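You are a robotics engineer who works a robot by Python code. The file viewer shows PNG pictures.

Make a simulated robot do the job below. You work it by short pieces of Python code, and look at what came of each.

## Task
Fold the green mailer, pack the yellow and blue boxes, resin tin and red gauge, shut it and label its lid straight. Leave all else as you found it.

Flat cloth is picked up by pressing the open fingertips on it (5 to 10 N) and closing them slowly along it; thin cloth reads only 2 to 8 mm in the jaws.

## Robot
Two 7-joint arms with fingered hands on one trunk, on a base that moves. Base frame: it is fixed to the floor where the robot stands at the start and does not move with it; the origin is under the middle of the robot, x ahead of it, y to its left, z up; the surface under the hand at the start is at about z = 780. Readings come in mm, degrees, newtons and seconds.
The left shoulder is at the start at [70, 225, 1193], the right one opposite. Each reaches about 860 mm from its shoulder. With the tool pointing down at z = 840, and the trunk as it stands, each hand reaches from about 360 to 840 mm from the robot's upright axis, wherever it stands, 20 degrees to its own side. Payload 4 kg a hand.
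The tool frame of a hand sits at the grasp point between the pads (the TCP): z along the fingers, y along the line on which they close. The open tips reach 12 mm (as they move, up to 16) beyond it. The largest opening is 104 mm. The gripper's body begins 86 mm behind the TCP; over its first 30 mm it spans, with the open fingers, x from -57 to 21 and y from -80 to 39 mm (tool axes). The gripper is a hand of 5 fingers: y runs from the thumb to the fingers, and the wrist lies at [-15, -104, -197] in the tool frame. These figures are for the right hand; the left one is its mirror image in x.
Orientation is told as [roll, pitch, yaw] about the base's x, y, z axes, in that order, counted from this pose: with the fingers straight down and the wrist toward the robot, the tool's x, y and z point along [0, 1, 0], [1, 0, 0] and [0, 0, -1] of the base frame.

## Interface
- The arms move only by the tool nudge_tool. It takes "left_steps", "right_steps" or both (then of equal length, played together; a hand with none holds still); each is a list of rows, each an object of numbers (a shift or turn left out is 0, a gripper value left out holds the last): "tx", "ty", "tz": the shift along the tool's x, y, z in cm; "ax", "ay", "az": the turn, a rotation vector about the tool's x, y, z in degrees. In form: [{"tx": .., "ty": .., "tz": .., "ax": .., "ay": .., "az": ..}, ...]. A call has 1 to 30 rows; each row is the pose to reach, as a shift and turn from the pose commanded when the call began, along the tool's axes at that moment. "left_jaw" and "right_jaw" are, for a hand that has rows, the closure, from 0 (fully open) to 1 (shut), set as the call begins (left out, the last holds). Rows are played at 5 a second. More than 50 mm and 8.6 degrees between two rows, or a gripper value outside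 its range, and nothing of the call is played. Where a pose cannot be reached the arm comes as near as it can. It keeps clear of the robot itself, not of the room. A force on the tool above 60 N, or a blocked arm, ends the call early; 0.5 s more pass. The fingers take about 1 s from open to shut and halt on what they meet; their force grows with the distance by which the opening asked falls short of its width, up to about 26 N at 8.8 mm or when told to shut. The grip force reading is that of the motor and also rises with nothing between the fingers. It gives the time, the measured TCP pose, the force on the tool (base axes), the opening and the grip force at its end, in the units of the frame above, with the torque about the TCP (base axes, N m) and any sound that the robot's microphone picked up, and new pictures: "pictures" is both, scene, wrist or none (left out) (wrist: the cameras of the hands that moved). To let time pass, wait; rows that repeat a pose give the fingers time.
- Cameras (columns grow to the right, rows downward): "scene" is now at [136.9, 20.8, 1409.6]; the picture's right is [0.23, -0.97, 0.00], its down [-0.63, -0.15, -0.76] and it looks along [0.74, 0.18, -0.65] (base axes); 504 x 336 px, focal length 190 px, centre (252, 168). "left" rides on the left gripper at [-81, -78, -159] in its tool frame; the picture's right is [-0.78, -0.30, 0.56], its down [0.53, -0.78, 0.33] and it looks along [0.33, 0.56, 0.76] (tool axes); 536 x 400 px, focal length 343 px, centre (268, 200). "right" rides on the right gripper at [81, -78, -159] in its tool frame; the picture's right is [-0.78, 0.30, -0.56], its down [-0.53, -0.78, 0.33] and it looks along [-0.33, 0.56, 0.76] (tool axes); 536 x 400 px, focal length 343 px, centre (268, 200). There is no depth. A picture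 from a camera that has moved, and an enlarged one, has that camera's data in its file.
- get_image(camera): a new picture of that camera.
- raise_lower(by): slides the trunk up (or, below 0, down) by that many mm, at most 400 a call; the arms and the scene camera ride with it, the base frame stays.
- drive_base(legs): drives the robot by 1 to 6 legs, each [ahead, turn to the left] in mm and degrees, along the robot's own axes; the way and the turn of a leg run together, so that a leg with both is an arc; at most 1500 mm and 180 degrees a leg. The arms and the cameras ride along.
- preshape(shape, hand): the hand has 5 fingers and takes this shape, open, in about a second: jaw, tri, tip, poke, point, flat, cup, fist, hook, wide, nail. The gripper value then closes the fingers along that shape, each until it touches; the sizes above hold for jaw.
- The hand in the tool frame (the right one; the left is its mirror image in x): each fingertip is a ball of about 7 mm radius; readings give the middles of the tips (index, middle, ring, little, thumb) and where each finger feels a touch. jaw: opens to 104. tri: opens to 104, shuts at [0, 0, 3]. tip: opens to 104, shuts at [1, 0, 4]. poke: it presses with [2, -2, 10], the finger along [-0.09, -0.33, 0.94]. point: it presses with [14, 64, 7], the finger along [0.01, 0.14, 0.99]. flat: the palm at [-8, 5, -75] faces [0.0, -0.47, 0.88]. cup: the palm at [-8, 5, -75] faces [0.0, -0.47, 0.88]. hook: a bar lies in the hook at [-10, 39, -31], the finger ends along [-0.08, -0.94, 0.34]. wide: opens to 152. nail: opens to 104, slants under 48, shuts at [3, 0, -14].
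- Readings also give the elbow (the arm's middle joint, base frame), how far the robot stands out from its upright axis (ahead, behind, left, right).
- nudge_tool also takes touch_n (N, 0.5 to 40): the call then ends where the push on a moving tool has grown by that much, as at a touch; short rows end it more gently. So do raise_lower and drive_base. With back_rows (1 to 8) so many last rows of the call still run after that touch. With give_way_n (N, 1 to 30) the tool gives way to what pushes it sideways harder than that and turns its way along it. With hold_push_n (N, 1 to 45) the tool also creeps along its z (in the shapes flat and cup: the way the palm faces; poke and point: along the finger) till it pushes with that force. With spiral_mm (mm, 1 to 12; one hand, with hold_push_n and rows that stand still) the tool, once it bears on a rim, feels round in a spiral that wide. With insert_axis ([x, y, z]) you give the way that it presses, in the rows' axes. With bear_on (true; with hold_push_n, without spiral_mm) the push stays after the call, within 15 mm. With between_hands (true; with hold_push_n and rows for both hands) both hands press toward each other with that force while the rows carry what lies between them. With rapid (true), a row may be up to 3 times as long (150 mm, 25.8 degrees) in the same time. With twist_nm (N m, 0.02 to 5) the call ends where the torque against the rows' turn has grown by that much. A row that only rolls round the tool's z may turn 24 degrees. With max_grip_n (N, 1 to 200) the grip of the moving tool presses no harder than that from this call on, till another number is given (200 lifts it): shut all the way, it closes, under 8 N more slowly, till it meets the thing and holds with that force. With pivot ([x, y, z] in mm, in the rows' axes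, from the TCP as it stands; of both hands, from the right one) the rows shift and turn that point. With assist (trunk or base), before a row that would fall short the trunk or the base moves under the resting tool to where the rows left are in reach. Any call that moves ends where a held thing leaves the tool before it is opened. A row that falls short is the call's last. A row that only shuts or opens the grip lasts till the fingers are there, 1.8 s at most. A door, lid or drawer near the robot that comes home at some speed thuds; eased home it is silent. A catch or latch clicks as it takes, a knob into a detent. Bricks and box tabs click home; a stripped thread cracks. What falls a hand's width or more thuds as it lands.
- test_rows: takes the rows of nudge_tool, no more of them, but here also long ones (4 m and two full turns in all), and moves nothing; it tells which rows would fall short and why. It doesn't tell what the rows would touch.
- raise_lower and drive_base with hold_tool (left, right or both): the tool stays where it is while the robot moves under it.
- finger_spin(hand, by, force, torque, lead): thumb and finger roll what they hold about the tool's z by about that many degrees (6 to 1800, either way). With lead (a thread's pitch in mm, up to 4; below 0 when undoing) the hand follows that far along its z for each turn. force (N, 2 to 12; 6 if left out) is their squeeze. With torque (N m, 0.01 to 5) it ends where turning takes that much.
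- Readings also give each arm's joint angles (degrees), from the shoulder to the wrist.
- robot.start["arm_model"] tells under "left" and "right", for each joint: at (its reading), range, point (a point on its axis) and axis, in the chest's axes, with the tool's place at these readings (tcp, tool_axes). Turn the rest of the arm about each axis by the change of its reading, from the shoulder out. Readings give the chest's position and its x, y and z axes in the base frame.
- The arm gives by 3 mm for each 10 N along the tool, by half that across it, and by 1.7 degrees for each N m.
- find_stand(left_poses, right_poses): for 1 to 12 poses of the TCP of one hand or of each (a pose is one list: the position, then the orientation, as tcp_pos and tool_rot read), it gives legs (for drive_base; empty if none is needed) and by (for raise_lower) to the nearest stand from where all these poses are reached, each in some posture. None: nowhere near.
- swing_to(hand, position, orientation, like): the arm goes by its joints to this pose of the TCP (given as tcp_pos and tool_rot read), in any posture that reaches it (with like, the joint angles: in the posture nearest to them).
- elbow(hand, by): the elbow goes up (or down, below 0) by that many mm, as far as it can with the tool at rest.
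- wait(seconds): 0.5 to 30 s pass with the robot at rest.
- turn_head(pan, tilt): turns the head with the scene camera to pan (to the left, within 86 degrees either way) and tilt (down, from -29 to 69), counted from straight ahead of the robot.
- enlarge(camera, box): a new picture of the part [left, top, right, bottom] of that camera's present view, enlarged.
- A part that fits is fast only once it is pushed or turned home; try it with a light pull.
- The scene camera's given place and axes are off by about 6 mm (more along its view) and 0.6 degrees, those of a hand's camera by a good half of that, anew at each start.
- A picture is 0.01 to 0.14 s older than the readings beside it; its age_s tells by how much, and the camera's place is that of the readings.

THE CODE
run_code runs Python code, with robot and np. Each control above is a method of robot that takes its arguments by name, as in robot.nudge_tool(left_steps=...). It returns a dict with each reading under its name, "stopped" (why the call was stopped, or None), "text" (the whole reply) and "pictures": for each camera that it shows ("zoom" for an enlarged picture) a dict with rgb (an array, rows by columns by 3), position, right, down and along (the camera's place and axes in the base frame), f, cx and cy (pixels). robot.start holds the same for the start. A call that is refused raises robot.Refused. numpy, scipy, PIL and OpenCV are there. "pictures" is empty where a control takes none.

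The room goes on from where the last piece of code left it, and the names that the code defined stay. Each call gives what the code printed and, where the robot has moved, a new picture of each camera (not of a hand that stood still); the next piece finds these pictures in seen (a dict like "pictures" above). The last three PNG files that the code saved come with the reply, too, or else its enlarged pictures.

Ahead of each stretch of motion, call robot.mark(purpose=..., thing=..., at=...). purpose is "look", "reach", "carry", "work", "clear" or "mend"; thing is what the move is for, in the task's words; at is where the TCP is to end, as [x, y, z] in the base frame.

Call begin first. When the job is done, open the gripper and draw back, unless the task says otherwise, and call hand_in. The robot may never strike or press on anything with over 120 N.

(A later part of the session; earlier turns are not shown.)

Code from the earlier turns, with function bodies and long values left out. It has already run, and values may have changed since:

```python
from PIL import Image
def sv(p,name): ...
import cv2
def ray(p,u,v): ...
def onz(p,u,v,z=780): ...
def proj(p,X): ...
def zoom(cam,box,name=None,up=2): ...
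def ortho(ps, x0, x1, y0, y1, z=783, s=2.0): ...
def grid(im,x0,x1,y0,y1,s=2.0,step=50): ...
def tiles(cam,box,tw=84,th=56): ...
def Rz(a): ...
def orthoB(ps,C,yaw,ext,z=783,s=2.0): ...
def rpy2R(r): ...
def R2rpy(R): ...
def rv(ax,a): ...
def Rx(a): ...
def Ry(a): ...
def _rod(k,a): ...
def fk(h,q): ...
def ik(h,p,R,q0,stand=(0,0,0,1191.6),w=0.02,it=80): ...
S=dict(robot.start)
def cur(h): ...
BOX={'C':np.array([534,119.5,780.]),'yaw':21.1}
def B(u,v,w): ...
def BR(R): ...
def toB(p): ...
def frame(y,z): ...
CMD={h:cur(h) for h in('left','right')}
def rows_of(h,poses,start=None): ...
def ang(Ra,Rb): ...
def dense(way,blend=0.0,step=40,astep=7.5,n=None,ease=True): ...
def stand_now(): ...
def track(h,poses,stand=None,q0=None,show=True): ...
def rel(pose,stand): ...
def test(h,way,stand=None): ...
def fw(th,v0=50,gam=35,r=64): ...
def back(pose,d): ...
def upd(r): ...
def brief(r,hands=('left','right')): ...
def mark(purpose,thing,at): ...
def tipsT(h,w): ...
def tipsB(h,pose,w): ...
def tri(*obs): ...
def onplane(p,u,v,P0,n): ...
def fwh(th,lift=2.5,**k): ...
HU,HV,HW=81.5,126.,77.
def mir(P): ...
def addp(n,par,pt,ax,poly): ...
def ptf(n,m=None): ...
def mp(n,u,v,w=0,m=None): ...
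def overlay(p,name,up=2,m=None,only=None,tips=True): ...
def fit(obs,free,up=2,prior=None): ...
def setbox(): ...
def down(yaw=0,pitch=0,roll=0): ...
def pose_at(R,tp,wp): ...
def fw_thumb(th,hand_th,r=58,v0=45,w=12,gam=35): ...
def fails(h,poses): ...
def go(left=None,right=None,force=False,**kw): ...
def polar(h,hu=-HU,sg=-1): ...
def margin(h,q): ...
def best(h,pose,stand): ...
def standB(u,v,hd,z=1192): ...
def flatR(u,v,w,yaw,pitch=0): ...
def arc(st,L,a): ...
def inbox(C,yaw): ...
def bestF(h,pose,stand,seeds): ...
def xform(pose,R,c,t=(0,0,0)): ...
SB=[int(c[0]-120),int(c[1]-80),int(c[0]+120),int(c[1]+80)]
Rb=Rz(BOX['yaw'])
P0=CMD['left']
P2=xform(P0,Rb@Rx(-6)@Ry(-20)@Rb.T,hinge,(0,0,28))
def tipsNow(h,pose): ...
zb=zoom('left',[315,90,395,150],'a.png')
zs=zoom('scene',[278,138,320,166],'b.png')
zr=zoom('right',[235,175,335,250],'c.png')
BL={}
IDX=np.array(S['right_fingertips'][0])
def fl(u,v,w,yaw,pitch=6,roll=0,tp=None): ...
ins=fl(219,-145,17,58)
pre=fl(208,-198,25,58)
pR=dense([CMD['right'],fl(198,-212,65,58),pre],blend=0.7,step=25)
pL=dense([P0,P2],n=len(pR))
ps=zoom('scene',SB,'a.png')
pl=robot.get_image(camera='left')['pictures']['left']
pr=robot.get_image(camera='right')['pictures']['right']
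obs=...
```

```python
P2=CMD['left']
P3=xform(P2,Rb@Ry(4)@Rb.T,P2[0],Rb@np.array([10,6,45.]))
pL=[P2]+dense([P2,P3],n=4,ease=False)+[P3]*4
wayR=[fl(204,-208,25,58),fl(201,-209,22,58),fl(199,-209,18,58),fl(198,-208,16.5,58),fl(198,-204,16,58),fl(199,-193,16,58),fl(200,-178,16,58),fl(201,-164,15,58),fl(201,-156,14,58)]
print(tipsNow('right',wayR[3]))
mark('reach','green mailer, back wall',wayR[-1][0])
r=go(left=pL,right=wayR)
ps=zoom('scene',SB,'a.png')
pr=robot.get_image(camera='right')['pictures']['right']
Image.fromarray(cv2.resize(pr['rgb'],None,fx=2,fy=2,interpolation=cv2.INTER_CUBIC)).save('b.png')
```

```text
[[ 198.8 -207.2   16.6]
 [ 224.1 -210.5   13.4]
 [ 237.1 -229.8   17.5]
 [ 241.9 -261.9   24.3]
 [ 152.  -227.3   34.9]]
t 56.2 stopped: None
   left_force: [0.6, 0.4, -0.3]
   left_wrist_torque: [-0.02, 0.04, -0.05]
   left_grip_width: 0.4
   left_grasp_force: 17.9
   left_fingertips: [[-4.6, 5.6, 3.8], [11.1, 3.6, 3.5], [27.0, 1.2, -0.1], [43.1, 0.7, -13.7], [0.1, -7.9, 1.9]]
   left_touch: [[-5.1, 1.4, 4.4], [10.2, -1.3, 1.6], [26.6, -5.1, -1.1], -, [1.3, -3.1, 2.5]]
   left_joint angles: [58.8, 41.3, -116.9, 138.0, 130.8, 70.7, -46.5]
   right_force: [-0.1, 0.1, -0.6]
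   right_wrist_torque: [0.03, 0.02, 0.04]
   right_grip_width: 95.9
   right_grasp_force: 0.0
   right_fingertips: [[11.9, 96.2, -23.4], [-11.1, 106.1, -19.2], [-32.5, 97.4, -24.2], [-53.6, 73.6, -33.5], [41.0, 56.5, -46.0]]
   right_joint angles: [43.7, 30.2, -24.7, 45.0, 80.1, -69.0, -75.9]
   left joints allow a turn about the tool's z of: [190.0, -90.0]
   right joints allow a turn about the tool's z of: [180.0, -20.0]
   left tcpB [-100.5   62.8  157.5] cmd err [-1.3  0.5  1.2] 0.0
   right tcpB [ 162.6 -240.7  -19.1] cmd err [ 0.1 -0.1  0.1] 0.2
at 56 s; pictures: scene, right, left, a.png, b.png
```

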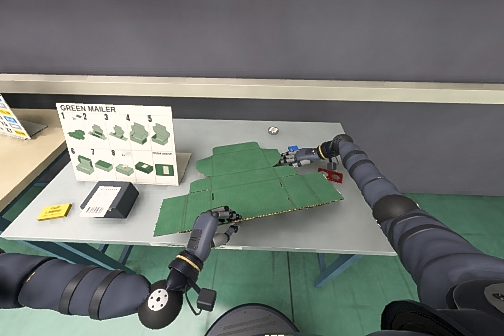

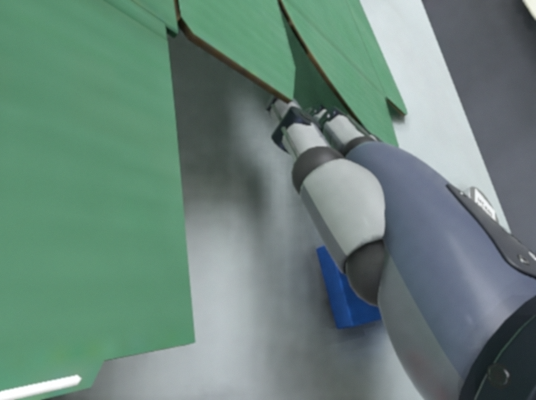

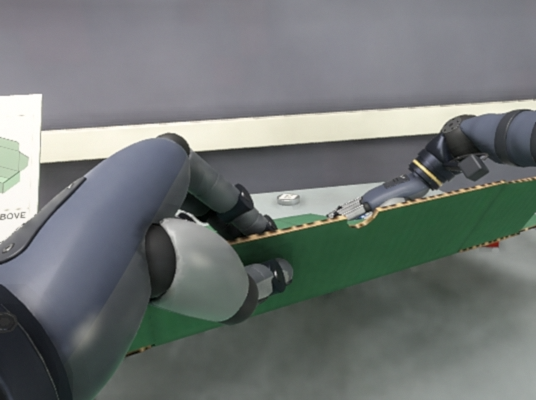

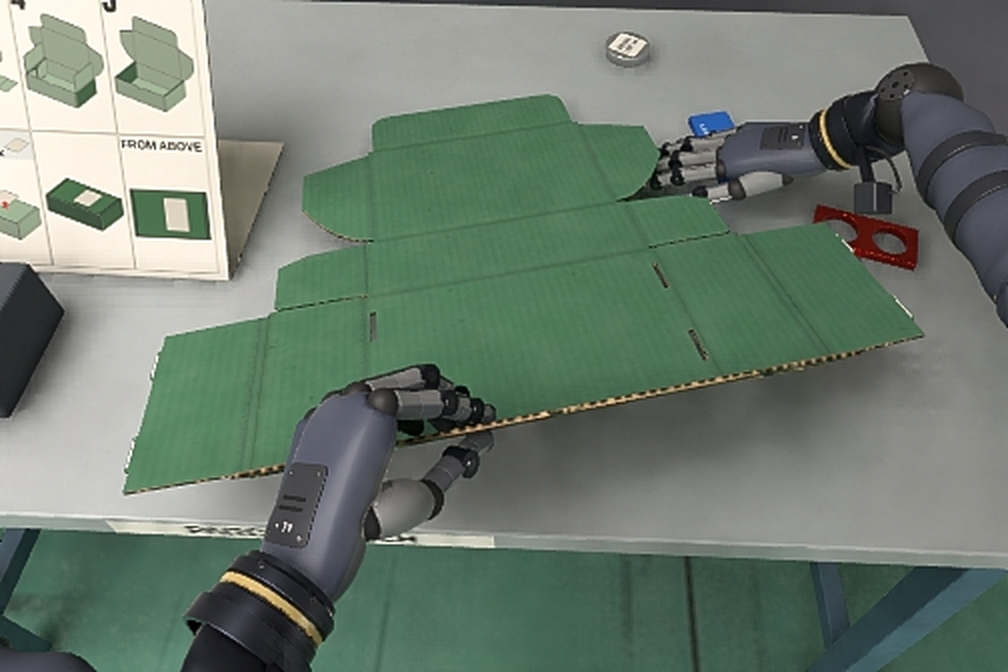

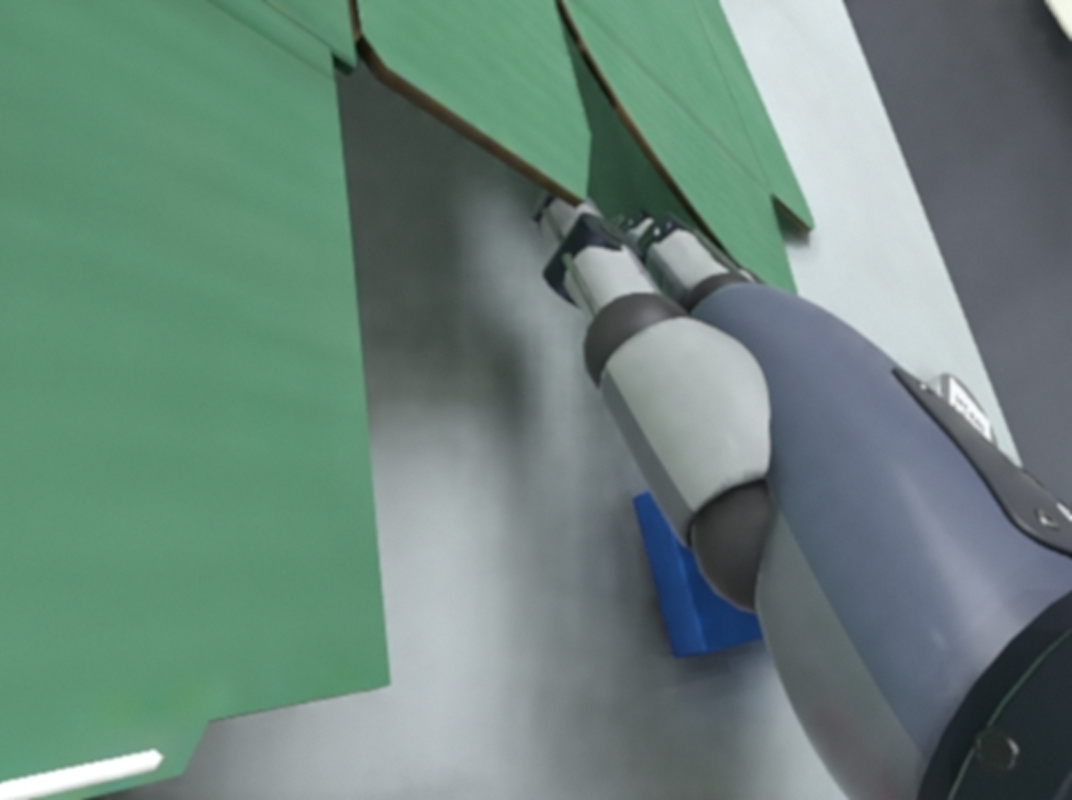

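```python
pl=robot.get_image(camera='left')['pictures']['left']
obs=[(ps,'iL',(76,285,1.4),164,338),(ps,'iL',(-76,285,1.4),124,492),(ps,'iR',(76,-285,1.4),826,223),(ps,'iR',(-76,-285,1.4),924,335),
(ps,'dL',(287.5,183,1.4),304,177),(ps,'dR',(287.5,-183,1.4),643,127),(ps,'floor',(43.5,-120,1.4),660,275),(ps,'floor',(-43.5,-120,1.4),698,345),(ps,'floor',(43.5,120,1.4),373,326),(ps,'eKL',(140,200,1.4),279,270),(ps,'eKR',(140,-200,1.4),708,199),(ps,'lid',(318,-115.5,1.4),578,123),
(pr,'oR',(83,-203.5,1.4),354,64),(pr,'eKR',(140,-200,1.4),586,199),(pr,'eKR',(152.5,-175,1.4),591,132),(pr,'iR',(76,-285,1.4),389,685),(pr,'lid',(318,-115.5,1.4),773,193),
(pl,'F',(-158.5,-11,0),381*2,208*2),(pl,'F',(-158.5,11,0),348*2,218*2),(ps,'F',(-158.5,-11,0),578,407),(ps,'F',(-158.5,11,0),546,414)]
fit(obs,['x','y','z','rx','ry','yaw','F','K','lid','oL','oR','tuck'],prior=dict(K=.3,lid=.3,oL=.5,oR=.5,tuck=1))
overlay(ps,'a.png');overlay(pr,'b.png')
def inpanel(n,X):
    R,t=ptf(n);return R.T@(X-t)
P,R=cur('right')
for t in S['right_fingertips']: print(inpanel('lid',P+R@np.array(t)))
for n,uv in(('iL',(76,285)),('iR',(76,-285)),('tuck',(388,90)),('tuck',(388,-90)),('eKR',(140,-200)),('lid',(160,-115)),('dR',(227,-183)),('floor',(-81,50)),('floor',(0,0))):print(n,uv,toB(mp(n,*uv)))
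```

```text
{'x': 521.3, 'y': 133.6, 'z': 870.5, 'rx': -0.4, 'ry': 15.6, 'yaw': 26.5, 'F': 48.4, 'K': 1.4, 'lid': 1.7, 'oL': -0.8, 'oR': -0.4, 'tuck': 0.0} res mm [2.  1.5 2.  0.8 0.7 0.7 0.2 0.6 0.5 0.3 0.6 1.2 1.5 1.  0.8 0.9 0.7 2.  0.7 3.  0.8]
[ 215.4 -163.9  -24.5]
[ 240.5 -167.3  -22.2]
[ 252.6 -186.5  -15.5]
[ 256.  -218.6   -8. ]
[ 165.8 -184.1  -16.7]
iL (76, 285) [ 72.8 294.2  65.6]
iR (76, -285) [  71.2 -275.7   70.2]
tuck (388, 90) [376.8  97.8  -0.6]
tuck (388, -90) [376.2 -82.2   0.4]
eKR (140, -200) [ 133.8 -191.    54.9]
lid (160, -115) [ 153.5 -106.1   49.6]
dR (227, -183) [ 218.7 -174.4   35.6]
floor (-81, 50) [-78.6  60.  111.4]
floor (0, 0) [-0.8  9.6 89.9]
at 56 s; pictures: a.png, b.png
```

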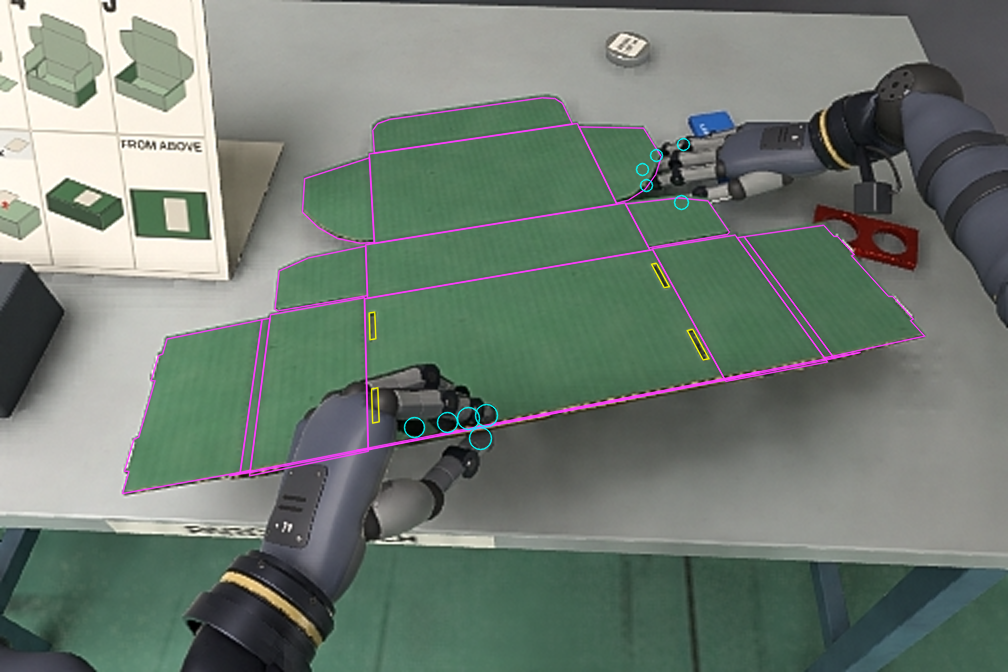

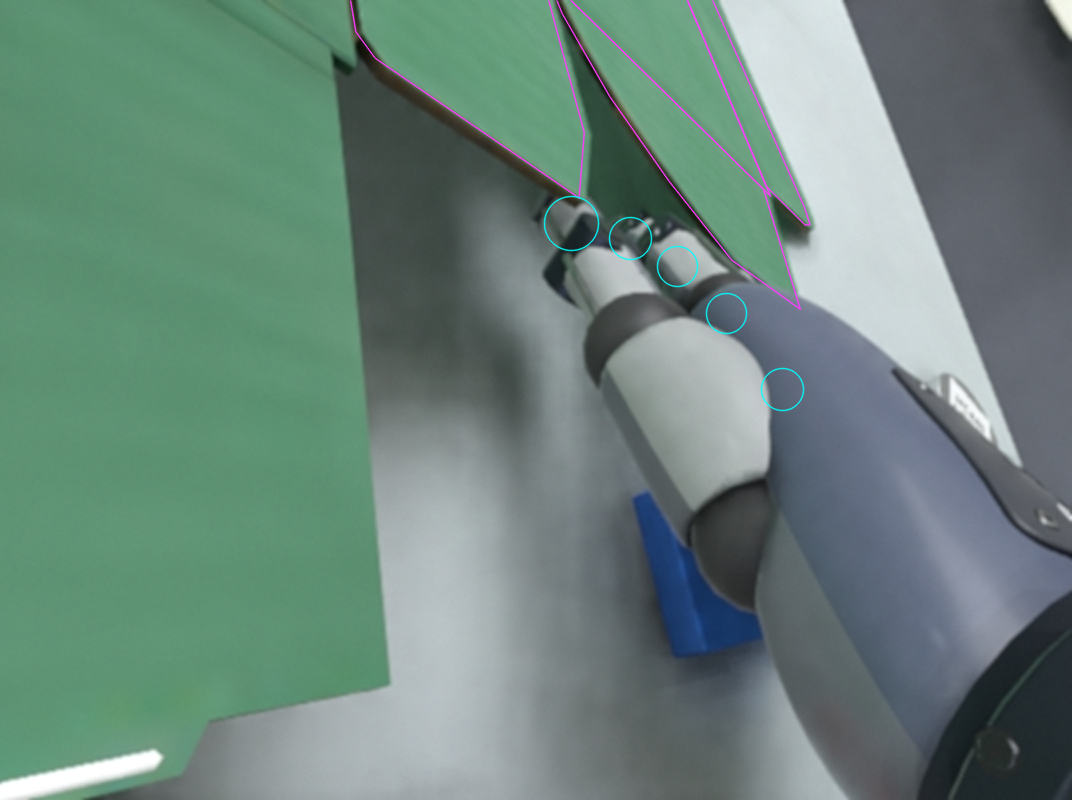

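```python
P3=CMD['left'];hinge=mp('floor',-HU,52);print(toB(hinge),toB(P3[0]))
P4=xform(P3,Rb@Ry(6)@Rb.T,hinge,(0,0,782.5-hinge[2]+1))
print(toB(P4[0]))
pL=[P3]+dense([P3,P4],n=7)
wayR=[fl(205,-148,13,58),fl(209,-138,12,58),fl(212,-132,11.5,58),fl(215,-130,11.5,58),fl(218,-130,11.5,58),fl(220,-130,11.5,58),fl(221,-130,11.5,58),fl(221,-130,11.5,58)]
print(tipsNow('right',wayR[-1]))
mark('work','green mailer, back wall',wayR[-1][0])
r=go(left=pL,right=wayR)
ps=zoom('scene',SB,'a.png')
pr=robot.get_image(camera='right')['pictures']['right']
Image.fromarray(cv2.resize(pr['rgb'],None,fx=2,fy=2,interpolation=cv2.INTER_CUBIC)).save('b.png')
```

```text
[-79.1  62.  111.5] [-99.2  62.3 156.3]
[-94.4  62.3  49.5]
[[ 221.8 -129.2   11.6]
 [ 246.8 -132.7    8.5]
 [ 260.1 -151.8   12.5]
 [ 264.9 -183.9   19.3]
 [ 175.  -149.3   29.9]]
t 58.4 stopped: None
   left_force: [0.4, 0.4, 1.4]
   left_wrist_torque: [0.09, -0.03, -0.01]
   left_grip_width: 0.1
   left_grasp_force: 18.0
   left_fingertips: [[-3.6, 2.7, 2.9], [11.6, 2.6, 2.5], [27.2, 1.1, -0.8], [43.1, 0.7, -13.7], [0.1, -10.9, 2.6]]
   left_touch: [[-4.2, -1.3, 3.9], [9.8, -1.1, 3.0], [26.8, -3.5, 0.0], -, [0.0, -4.5, 2.1]]
   left_joint angles: [51.4, 38.2, -119.3, 121.3, 123.6, 64.8, -32.9]
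   right_force: [1.3, -0.4, -0.5]
   right_wrist_torque: [0.0, 0.0, 0.0]
   right_grip_width: 95.9
   right_grasp_force: 0.0
   right_fingertips: [[11.9, 96.2, -23.4], [-11.1, 106.1, -19.2], [-32.5, 97.4, -24.2], [-53.6, 73.6, -33.5], [41.4, 55.7, -47.3]]
   right_touch: [-, -, -, -, [35.6, 32.9, -69.4]]
   right_joint angles: [47.4, 25.8, -25.9, 39.0, 78.4, -67.2, -76.9]
   left joints allow a turn about the tool's z of: [180.0, -60.0]
   right joints allow a turn about the tool's z of: [170.0, -10.0]
   left tcpB [-93.3  62.1  52.8] cmd err [ 1.1 -0.3  3.3] 0.3
   right tcpB [ 182.2 -214.6  -21.3] cmd err [-0.4 -0.   0.4] 0.2
at 58 s; pictures: scene, right, left, a.png, b.png
```

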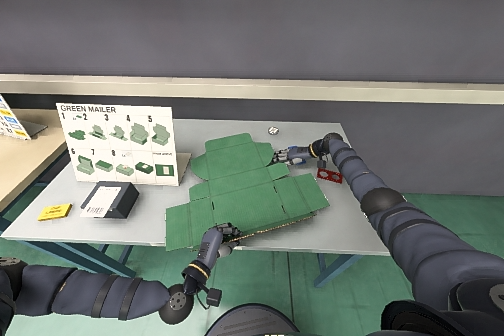

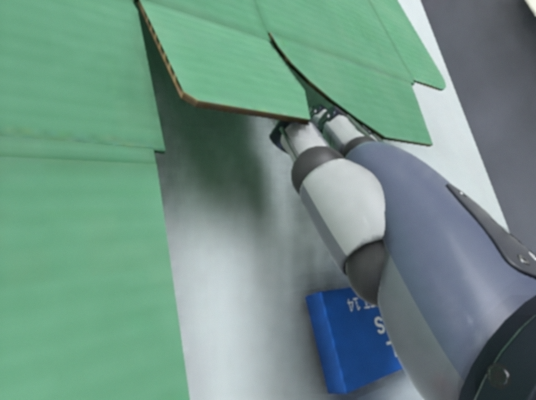

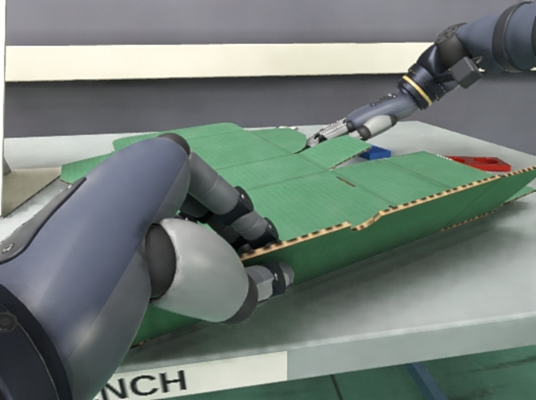

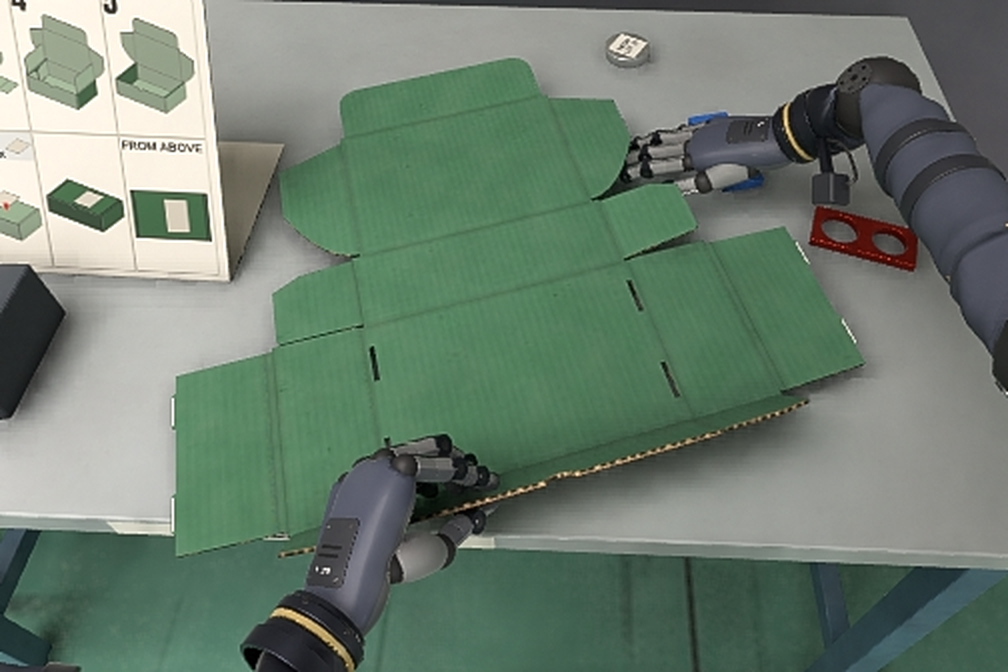

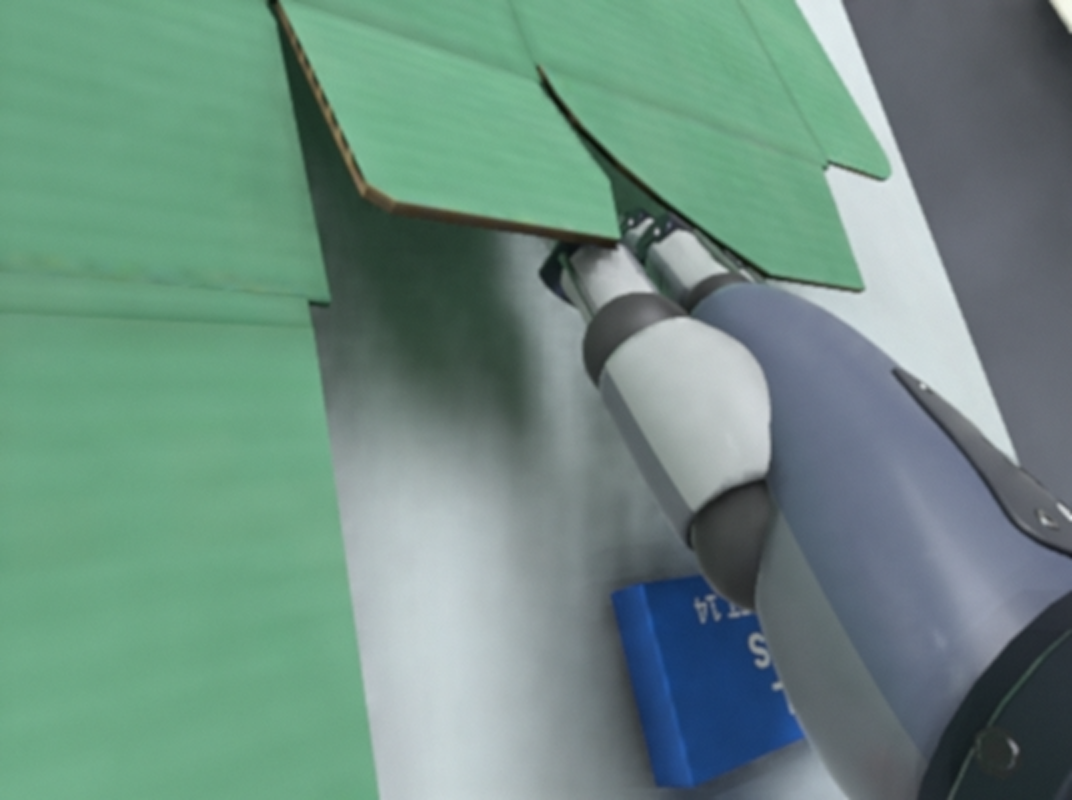

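```python
pl=robot.get_image(camera='left')['pictures']['left']
obs=[(ps,'iL',(76,285,1.4),176,377),(ps,'iL',(-76,285,1.4),177,555),(ps,'iR',(76,-285,1.4),783,226),(ps,'iR',(-76,-285,1.4),864,364),
(ps,'dL',(287.5,183,1.4),281,174),(ps,'dR',(287.5,-183,1.4),612,100),(ps,'floor',(43.5,-120,1.4),635,294),(ps,'floor',(-43.5,-120,1.4),670,379),(ps,'floor',(43.5,120,1.4),375,363),(ps,'eKL',(140,200,1.4),273,294),(ps,'eKR',(140,-200,1.4),675,184),(ps,'lid',(318,-115.5,1.4),548,96),
(pr,'oR',(83,-203.5,1.4),329,301),(pr,'eKR',(140,-200,1.4),618,240),(pr,'eKR',(88,-200,1.4),391,201),(pr,'lid',(160,-115.5,1.4),540,66),(pr,'lid',(318,-115.5,1.4),830,163),(pr,'dR',(287.5,-183,1.4),862,288),(pr,'dR',(227,-183,1.4),768,273),
(pl,'F',(-158.5,-11,0),382*2,211*2),(pl,'F',(-158.5,11,0),347*2,224*2),(ps,'F',(-158.5,-11,0),577,473),(ps,'F',(-158.5,11,0),546,483),(ps,'eFR',(-140,-200,0),808,402),(ps,'eFL',(-140,200,0),280,555)]
fit(obs,['x','y','z','rx','ry','yaw','F','K','lid','oL','oR','tuck','eKR','dR'],prior=dict(K=.2,lid=.3,oL=.5,oR=.5,tuck=1,dR=.1))
setbox()
overlay(ps,'a.png');overlay(pr,'b.png')
P,R=cur('right')
for t in S['right_fingertips']: print(inpanel('lid',P+R@np.array(t)),toB(P+R@np.array(t)))
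for n,uv in(('iL',(76,285)),('iR',(76,-285)),('tuck',(388,90)),('tuck',(388,-90)),('eKR',(140,-200)),('lid',(160,-115)),('dR',(227,-183)),('floor',(-81,50)),('floor',(0,0))):print(n,uv,toB(mp(n,*uv)))
```

```text
{'x': 532.9, 'y': 145.7, 'z': 794.4, 'rx': -2.3, 'ry': -2.7, 'yaw': 30.4, 'F': 59.4, 'K': 0.2, 'lid': 0.4, 'oL': 1.3, 'oR': -0.6, 'tuck': 0.0, 'eKR': 15.1, 'dR': 0.7} res mm [1.1 0.9 1.7 1.  1.4 1.5 1.1 0.2 0.9 0.3 1.9 1.3 1.6 0.8 1.4 0.9 0.5 1.1 0.1 2.2 2.3 1.1 0.9 1.1 1.7]
[ 196.5 -157.   -18.1] [ 197.  -157.6   11.9]
[ 220.9 -162.   -22.9] [ 221.6 -162.7    8.7]
[ 233.1 -182.   -20.3] [ 233.6 -182.7   12.8]
[ 236.2 -214.6  -14.9] [ 236.3 -215.    19.6]
[ 148.7 -175.3    3.6] [ 148.  -175.    31.5]
iL (76, 285) [ 76.3 284.9   9.7]
iR (76, -285) [  75.5 -284.8   27. ]
tuck (388, 90) [387.6  90.   31.1]
tuck (388, -90) [387.3 -89.8  38.2]
eKR (140, -200) [ 138.5 -196.4   48.3]
lid (160, -115) [ 159.6 -114.9   26.1]
dR (227, -183) [ 226.3 -182.8   33.6]
floor (-81, 50) [-80.8  50.    8. ]
floor (0, 0) [ 0.   0.  13.8]
at 58 s; pictures: a.png, b.png
```

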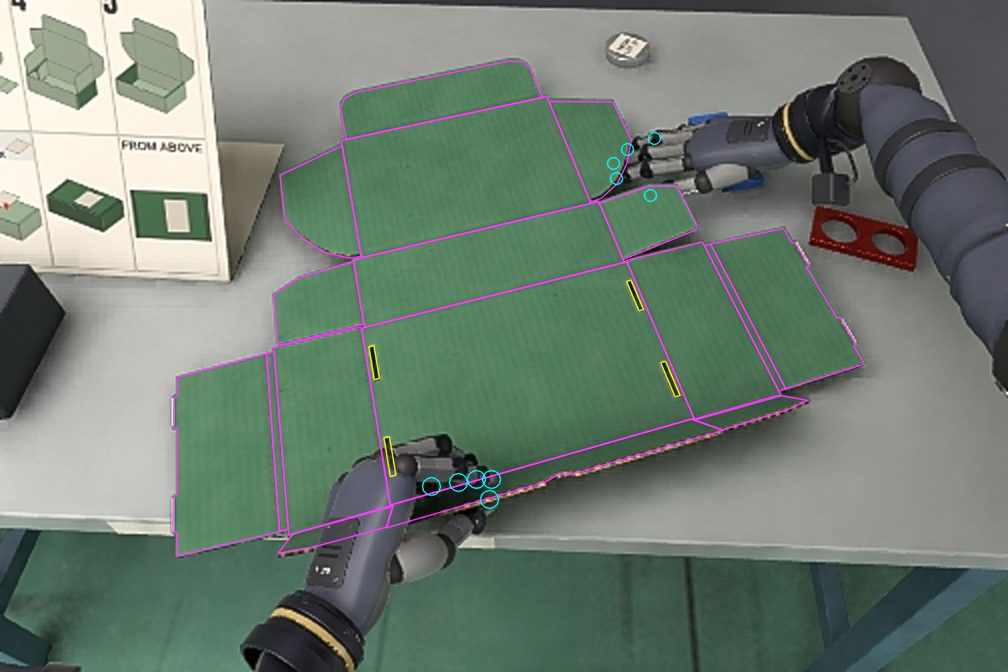

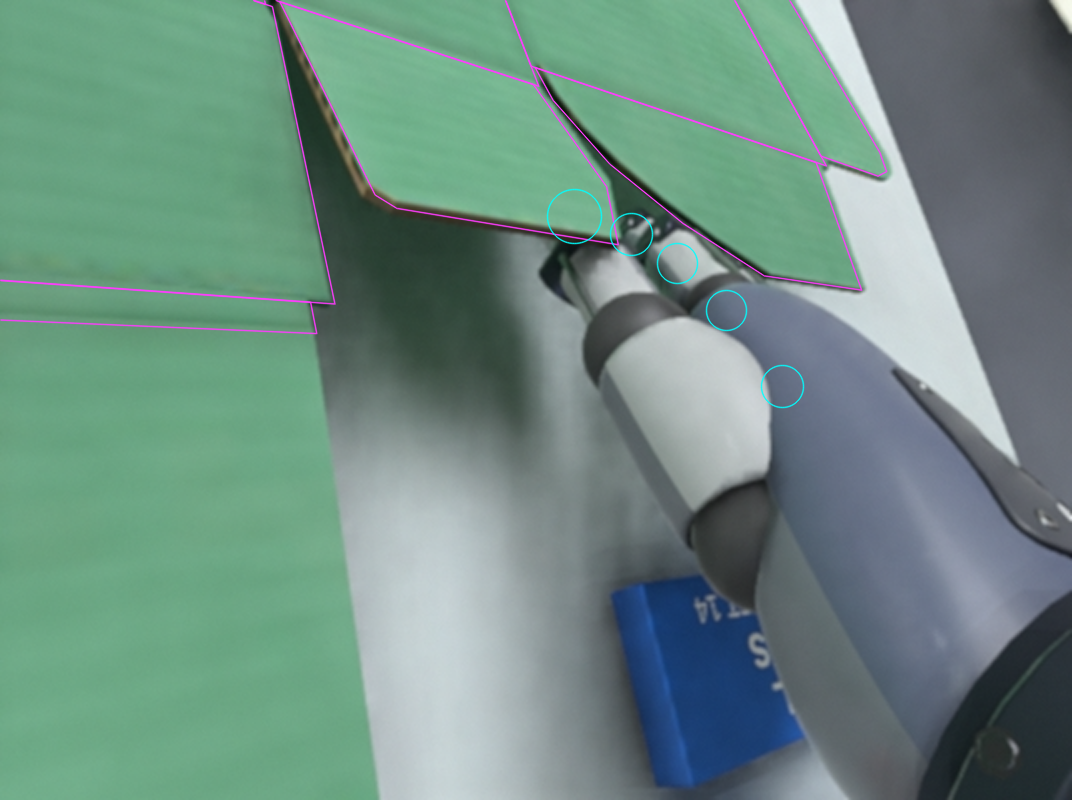

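```python
P4=CMD['left']
P5=xform(P4,Rz(-5.5),P4[0],(0,0,-2))
mark('work','green mailer',P5[0])
r=go(left=dense([P4,P5],n=3,ease=False))
ps=zoom('scene',SB,'a.png')
pr=robot.get_image(camera='right')['pictures']['right']
Image.fromarray(cv2.resize(pr['rgb'],None,fx=2,fy=2,interpolation=cv2.INTER_CUBIC)).save('b.png')
```

```text
t 59.7 stopped: None
   left_force: [-0.6, 0.7, 0.8]
   left_wrist_torque: [-0.01, -0.01, 0.07]
   left_grip_width: 0.1
   left_grasp_force: 18.0
   left_fingertips: [[-10.0, 2.8, 4.1], [11.8, 3.0, 3.1], [27.1, 0.2, -0.8], [43.1, 0.7, -13.7], [-2.8, -11.1, 3.5]]
   left_touch: [[-10.2, 0.2, 5.2], [10.5, -2.6, 4.3], [26.8, -4.3, 0.7], -, [-2.7, -6.0, 2.2]]
   left_joint angles: [54.0, 39.9, -120.5, 120.3, 121.5, 58.0, -29.7]
   left joints allow a turn about the tool's z of: [190.0, -50.0]
   left tcpB [-106.2   54.9   49.3] cmd err [-0.1  0.8  1.8] 0.2
at 60 s; pictures: scene, left, a.png, b.png
```

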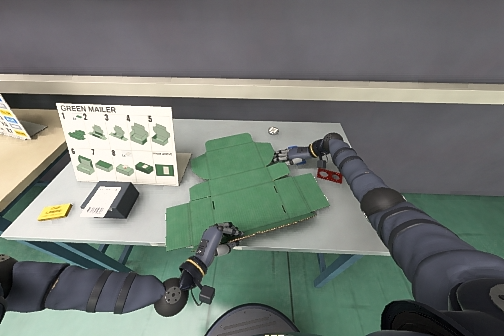

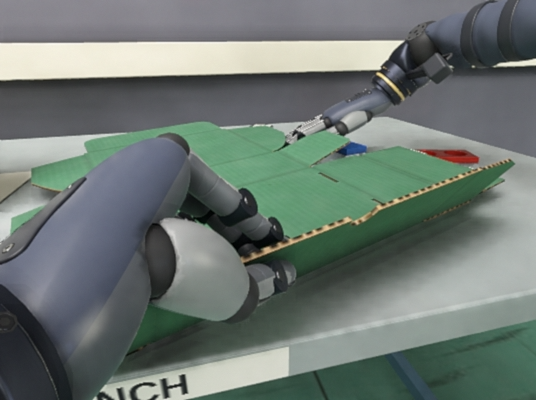

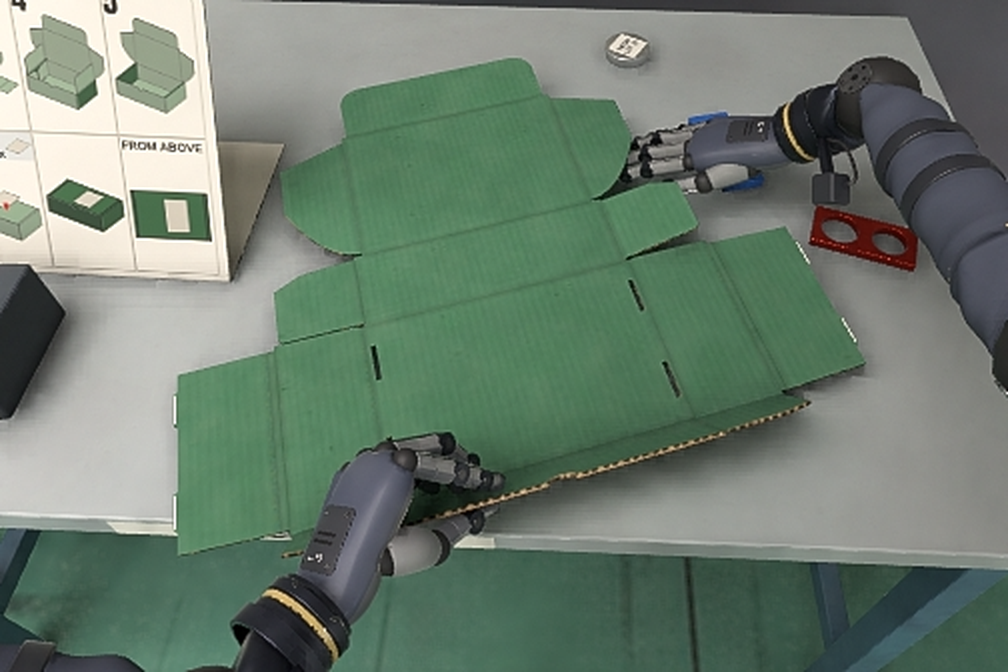

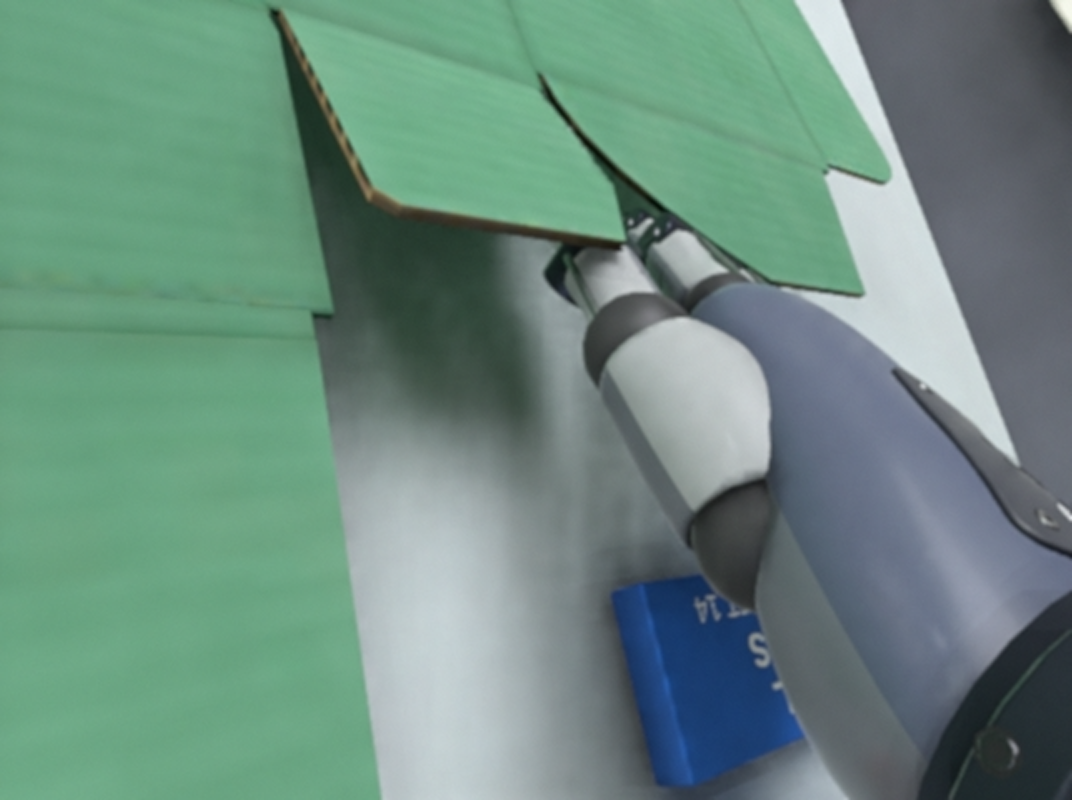

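```python
P5=CMD['left']
th=np.radians(57);d=Rz(BOX['yaw'])@np.array([-np.cos(th),0,np.sin(th)])
w1=(P5[0]+d*45,P5[1]);w2=(P5[0]+d*45+[0,0,45],P5[1])
wd=dense([P5,w1,w2],blend=0.5,step=30);print(fails('left',wd))
q1,_=track('left',wd,show=0);print(q1)
HOLD=(B(-15,35,13),down(-80,1.5))
for hh in (90,130):
  tg=(HOLD[0]+[0,0,hh],HOLD[1])
  for seed in ([53,33,-79,101,65,-50,-12],[50,55,-80,110,85,-50,-20],[20,15,-30,110,50,-70,-30]):
    q2,e,ea,pts=ik('left',tg[0],tg[1],seed,stand_now());print(hh,q2,round(e,1))
    st=stand_now();out=[]
    for s in np.linspace(0,1,7):
        p,R,pts,_=fk('left',q1+(q2-q1)*s);out.append(toB(Rz(st[2])@p+[st[0],st[1],st[3]]))
    print(np.array(out).T)
print(fails('right',[fl(219,-138,12,54.3)]))
```

```text
None
[  59.2   43.3 -119.4  136.5  131.3   62.7  -41.6]
90 [ 60.4  29.6 -74.8 105.8  67.3 -57.9  -3.2] 0.0
[[-130.7 -147.9 -167.1 -168.7 -141.1  -85.3  -15. ]
 [  54.    -1.1  -31.3  -41.5  -34.5   -9.7   35. ]
 [ 130.2  168.9  181.6  167.7  139.3  113.4  103. ]]
90 [ 62.9  30.1 -77.9 105.8  68.4 -55.7  -2.1] 0.0
[[-130.7 -146.7 -165.  -166.8 -140.   -85.3  -15. ]
 [  54.     0.4  -29.2  -39.1  -32.    -7.8   35. ]
 [ 130.2  167.5  179.3  165.3  137.4  112.2  103. ]]
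90 [ 31.8  10.8 -36.9 105.8  48.1 -87.4 -22.3] 0.0
[[-130.7 -171.2 -204.5 -198.9 -146.9  -70.9  -15. ]
 [  54.   -28.2  -69.3  -87.9  -85.1  -46.1   35. ]
 [ 130.2  195.9  225.8  216.8  185.6  146.   103. ]]
130 [ 64.2  29.6 -72.7 108.   70.4 -61.7  -1.1] 0.0
[[-130.7 -148.  -168.1 -170.3 -142.2  -85.6  -15. ]
 [  54.    -2.6  -32.8  -42.   -34.2   -9.1   35. ]
 [ 130.2  174.5  192.6  184.1  161.9  143.9  143. ]]
130 [ 66.9  30.3 -75.9 108.   71.7 -59.3  -0.1] 0.0
[[-130.7 -146.6 -165.6 -167.7 -140.7  -85.3  -15. ]
 [  54.    -1.   -30.5  -39.5  -31.6   -7.2   35. ]
 [ 130.2  172.9  190.2  181.7  160.1  142.7  143. ]]
130 [ 35.8   9.8 -35.6 108.   50.2 -92.4 -18.7] 0.0
[[-130.7 -174.1 -210.9 -206.9 -153.7  -74.8  -15. ]
 [  54.   -30.2  -70.1  -86.9  -83.3  -44.8   35. ]
 [ 130.2  201.6  235.7  230.5  205.3  175.2  143. ]]
None
at 60 s; pictures: scene
```

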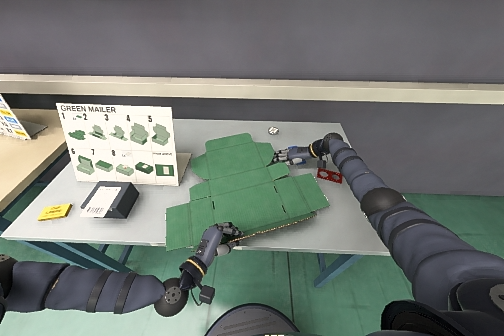

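```python
w2=(P5[0]+d*45+[0,0,32],P5[1])
wd=[P5]+dense([P5,w1,w2],blend=0.5,step=30)
mark('clear','green mailer, front wall',w2[0])
r=go(left=wd,lj=0.6,quiet=True)
tg=(HOLD[0]+[0,0,90],HOLD[1])
mark('reach','green mailer, floor',HOLD[0])
r=robot.swing_to(hand='left',position=[float(x) for x in tg[0]],orientation=[float(x) for x in R2rpy(tg[1])],like=[62,30,-77,106,68,-56,-2]);upd(r)
CMD['left']=cur('left');brief(r,('left',))
ps=zoom('scene',SB,'a.png')
```

```text
t 65.9 stopped: None
   left_force: [0.5, 0.0, -1.2]
   left_wrist_torque: [-0.02, 0.01, 0.01]
   left_grip_width: 41.4
   left_grasp_force: 0.0
   left_fingertips: [[-6.4, 28.6, 4.0], [11.1, 27.8, 4.3], [27.3, 28.3, 0.2], [42.7, 31.1, -12.2], [-0.4, -28.5, 2.3]]
   left_joint angles: [61.5, 29.4, -75.7, 105.4, 68.2, -57.2, -3.3]
   left tcpB [-14.1  35.9 103.7] cmd err [0. 0. 0.] 0.0
at 66 s; pictures: scene, left, a.png
```

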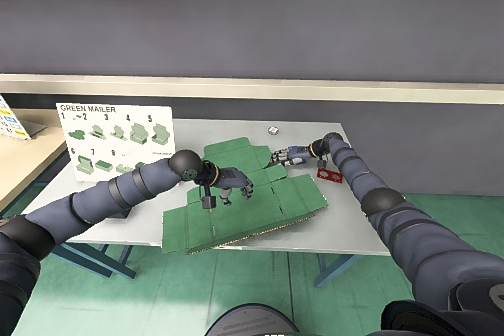

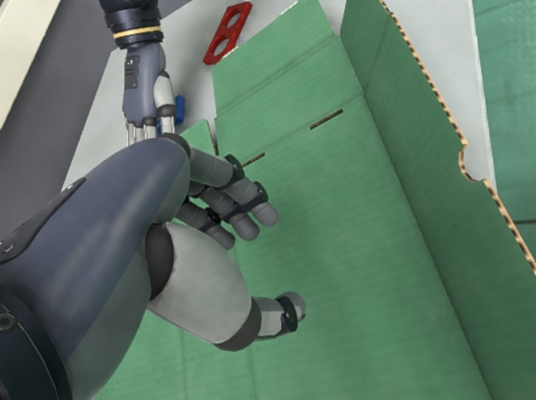

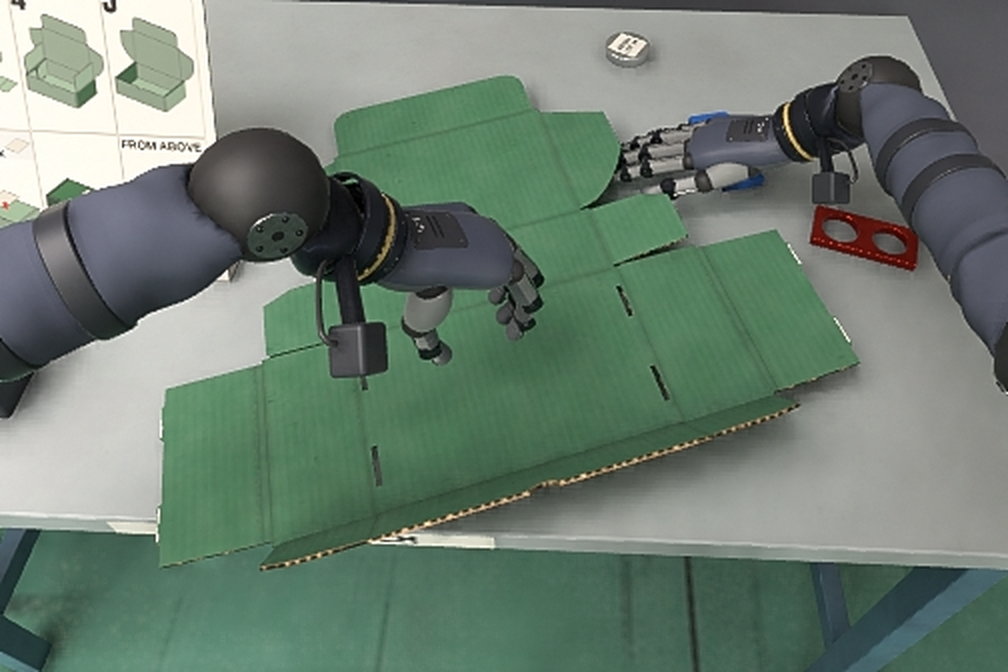

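```python
pl=robot.get_image(camera='left')['pictures']['left'];pr=robot.get_image(camera='right')['pictures']['right']
obs=[(ps,'iL',(76,285,1.4),164,389),(ps,'iL',(-76,285,1.4),161,567),(ps,'iR',(76,-285,1.4),777,229),(ps,'iR',(-76,-285,1.4),859,363),
(ps,'dR',(287.5,-183,1.4),603,112),(ps,'floor',(43.5,-120,1.4),625,300),(ps,'floor',(-43.5,-120,1.4),660,383),(ps,'floor',(-43.5,120,1.4),377,466),(ps,'eKL',(140,200,1.4),264,305),(ps,'eKR',(140,-200,1.4),667,194),(ps,'lid',(318,-115.5,1.4),539,110),
(pl,'floor',(-43.5,-120,1.4),326*2,119*2),(pl,'F',(-158.5,-11,0),468*2,143*2),(pl,'F',(-158.5,11,0),485*2,180*2),(pl,'iR',(76,-285,1.4),211*2,65*2),(ps,'F',(-158.5,-11,0),563,480),(ps,'F',(-158.5,11,0),532,490),(ps,'eFR',(-140,-200,0),800,405),(ps,'eFL',(-140,200,0),261,569)]
fit(obs,['x','y','z','rx','ry','yaw','F','K','lid','eKR'],prior=dict(K=.4,lid=.5,eKR=.1))
setbox()
overlay(ps,'a.png');overlay(pr,'b.png')
P,R=cur('right')
for t in S['right_fingertips']: print(inpanel('lid',P+R@np.array(t)),toB(P+R@np.array(t)))
for n,uv in(('iL',(76,285)),('iR',(76,-285)),('tuck',(388,90)),('tuck',(388,-90)),('eKR',(140,-200)),('lid',(160,-115)),('dR',(227,-183)),('floor',(-81,50)),('floor',(0,0))):print(n,uv,toB(mp(n,*uv)))
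```

```text
{'x': 522.2, 'y': 152.1, 'z': 798.2, 'rx': -3.4, 'ry': -1.3, 'yaw': 30.6, 'F': 58.8, 'K': -2.6, 'lid': -0.2, 'eKR': 8.8} res mm [0.9 1.6 0.9 1.9 1.3 1.4 1.6 0.5 1.2 1.4 0.7 1.7 1.3 2.7 3.9 0.7 0.5 1.8 2.3]
[ 203.2 -168.2  -14.6] [ 202.5 -169.1   12. ]
[ 227.9 -173.2  -17.4] [ 227.1 -174.4    8.8]
[ 239.8 -193.4  -14.2] [ 239.1 -194.4   12.9]
[ 243.4 -226.4   -8.7] [ 242.8 -227.    20.2]
[ 155.9 -186.5    3.2] [ 155.7 -186.2   32. ]
iL (76, 285) [ 76.3 284.7   6.4]
iR (76, -285) [  75.6 -284.6   34.4]
tuck (388, 90) [388.   89.    6.6]
tuck (388, -90) [387.8 -90.7  17.2]
eKR (140, -200) [ 139.9 -198.2   41.7]
lid (160, -115) [ 159.8 -115.    24.5]
dR (227, -183) [ 226.7 -183.    27.7]
floor (-81, 50) [-80.9  49.9  12.8]
floor (0, 0) [ 0.   0.  17.6]
at 66 s; pictures: a.png, b.png
```

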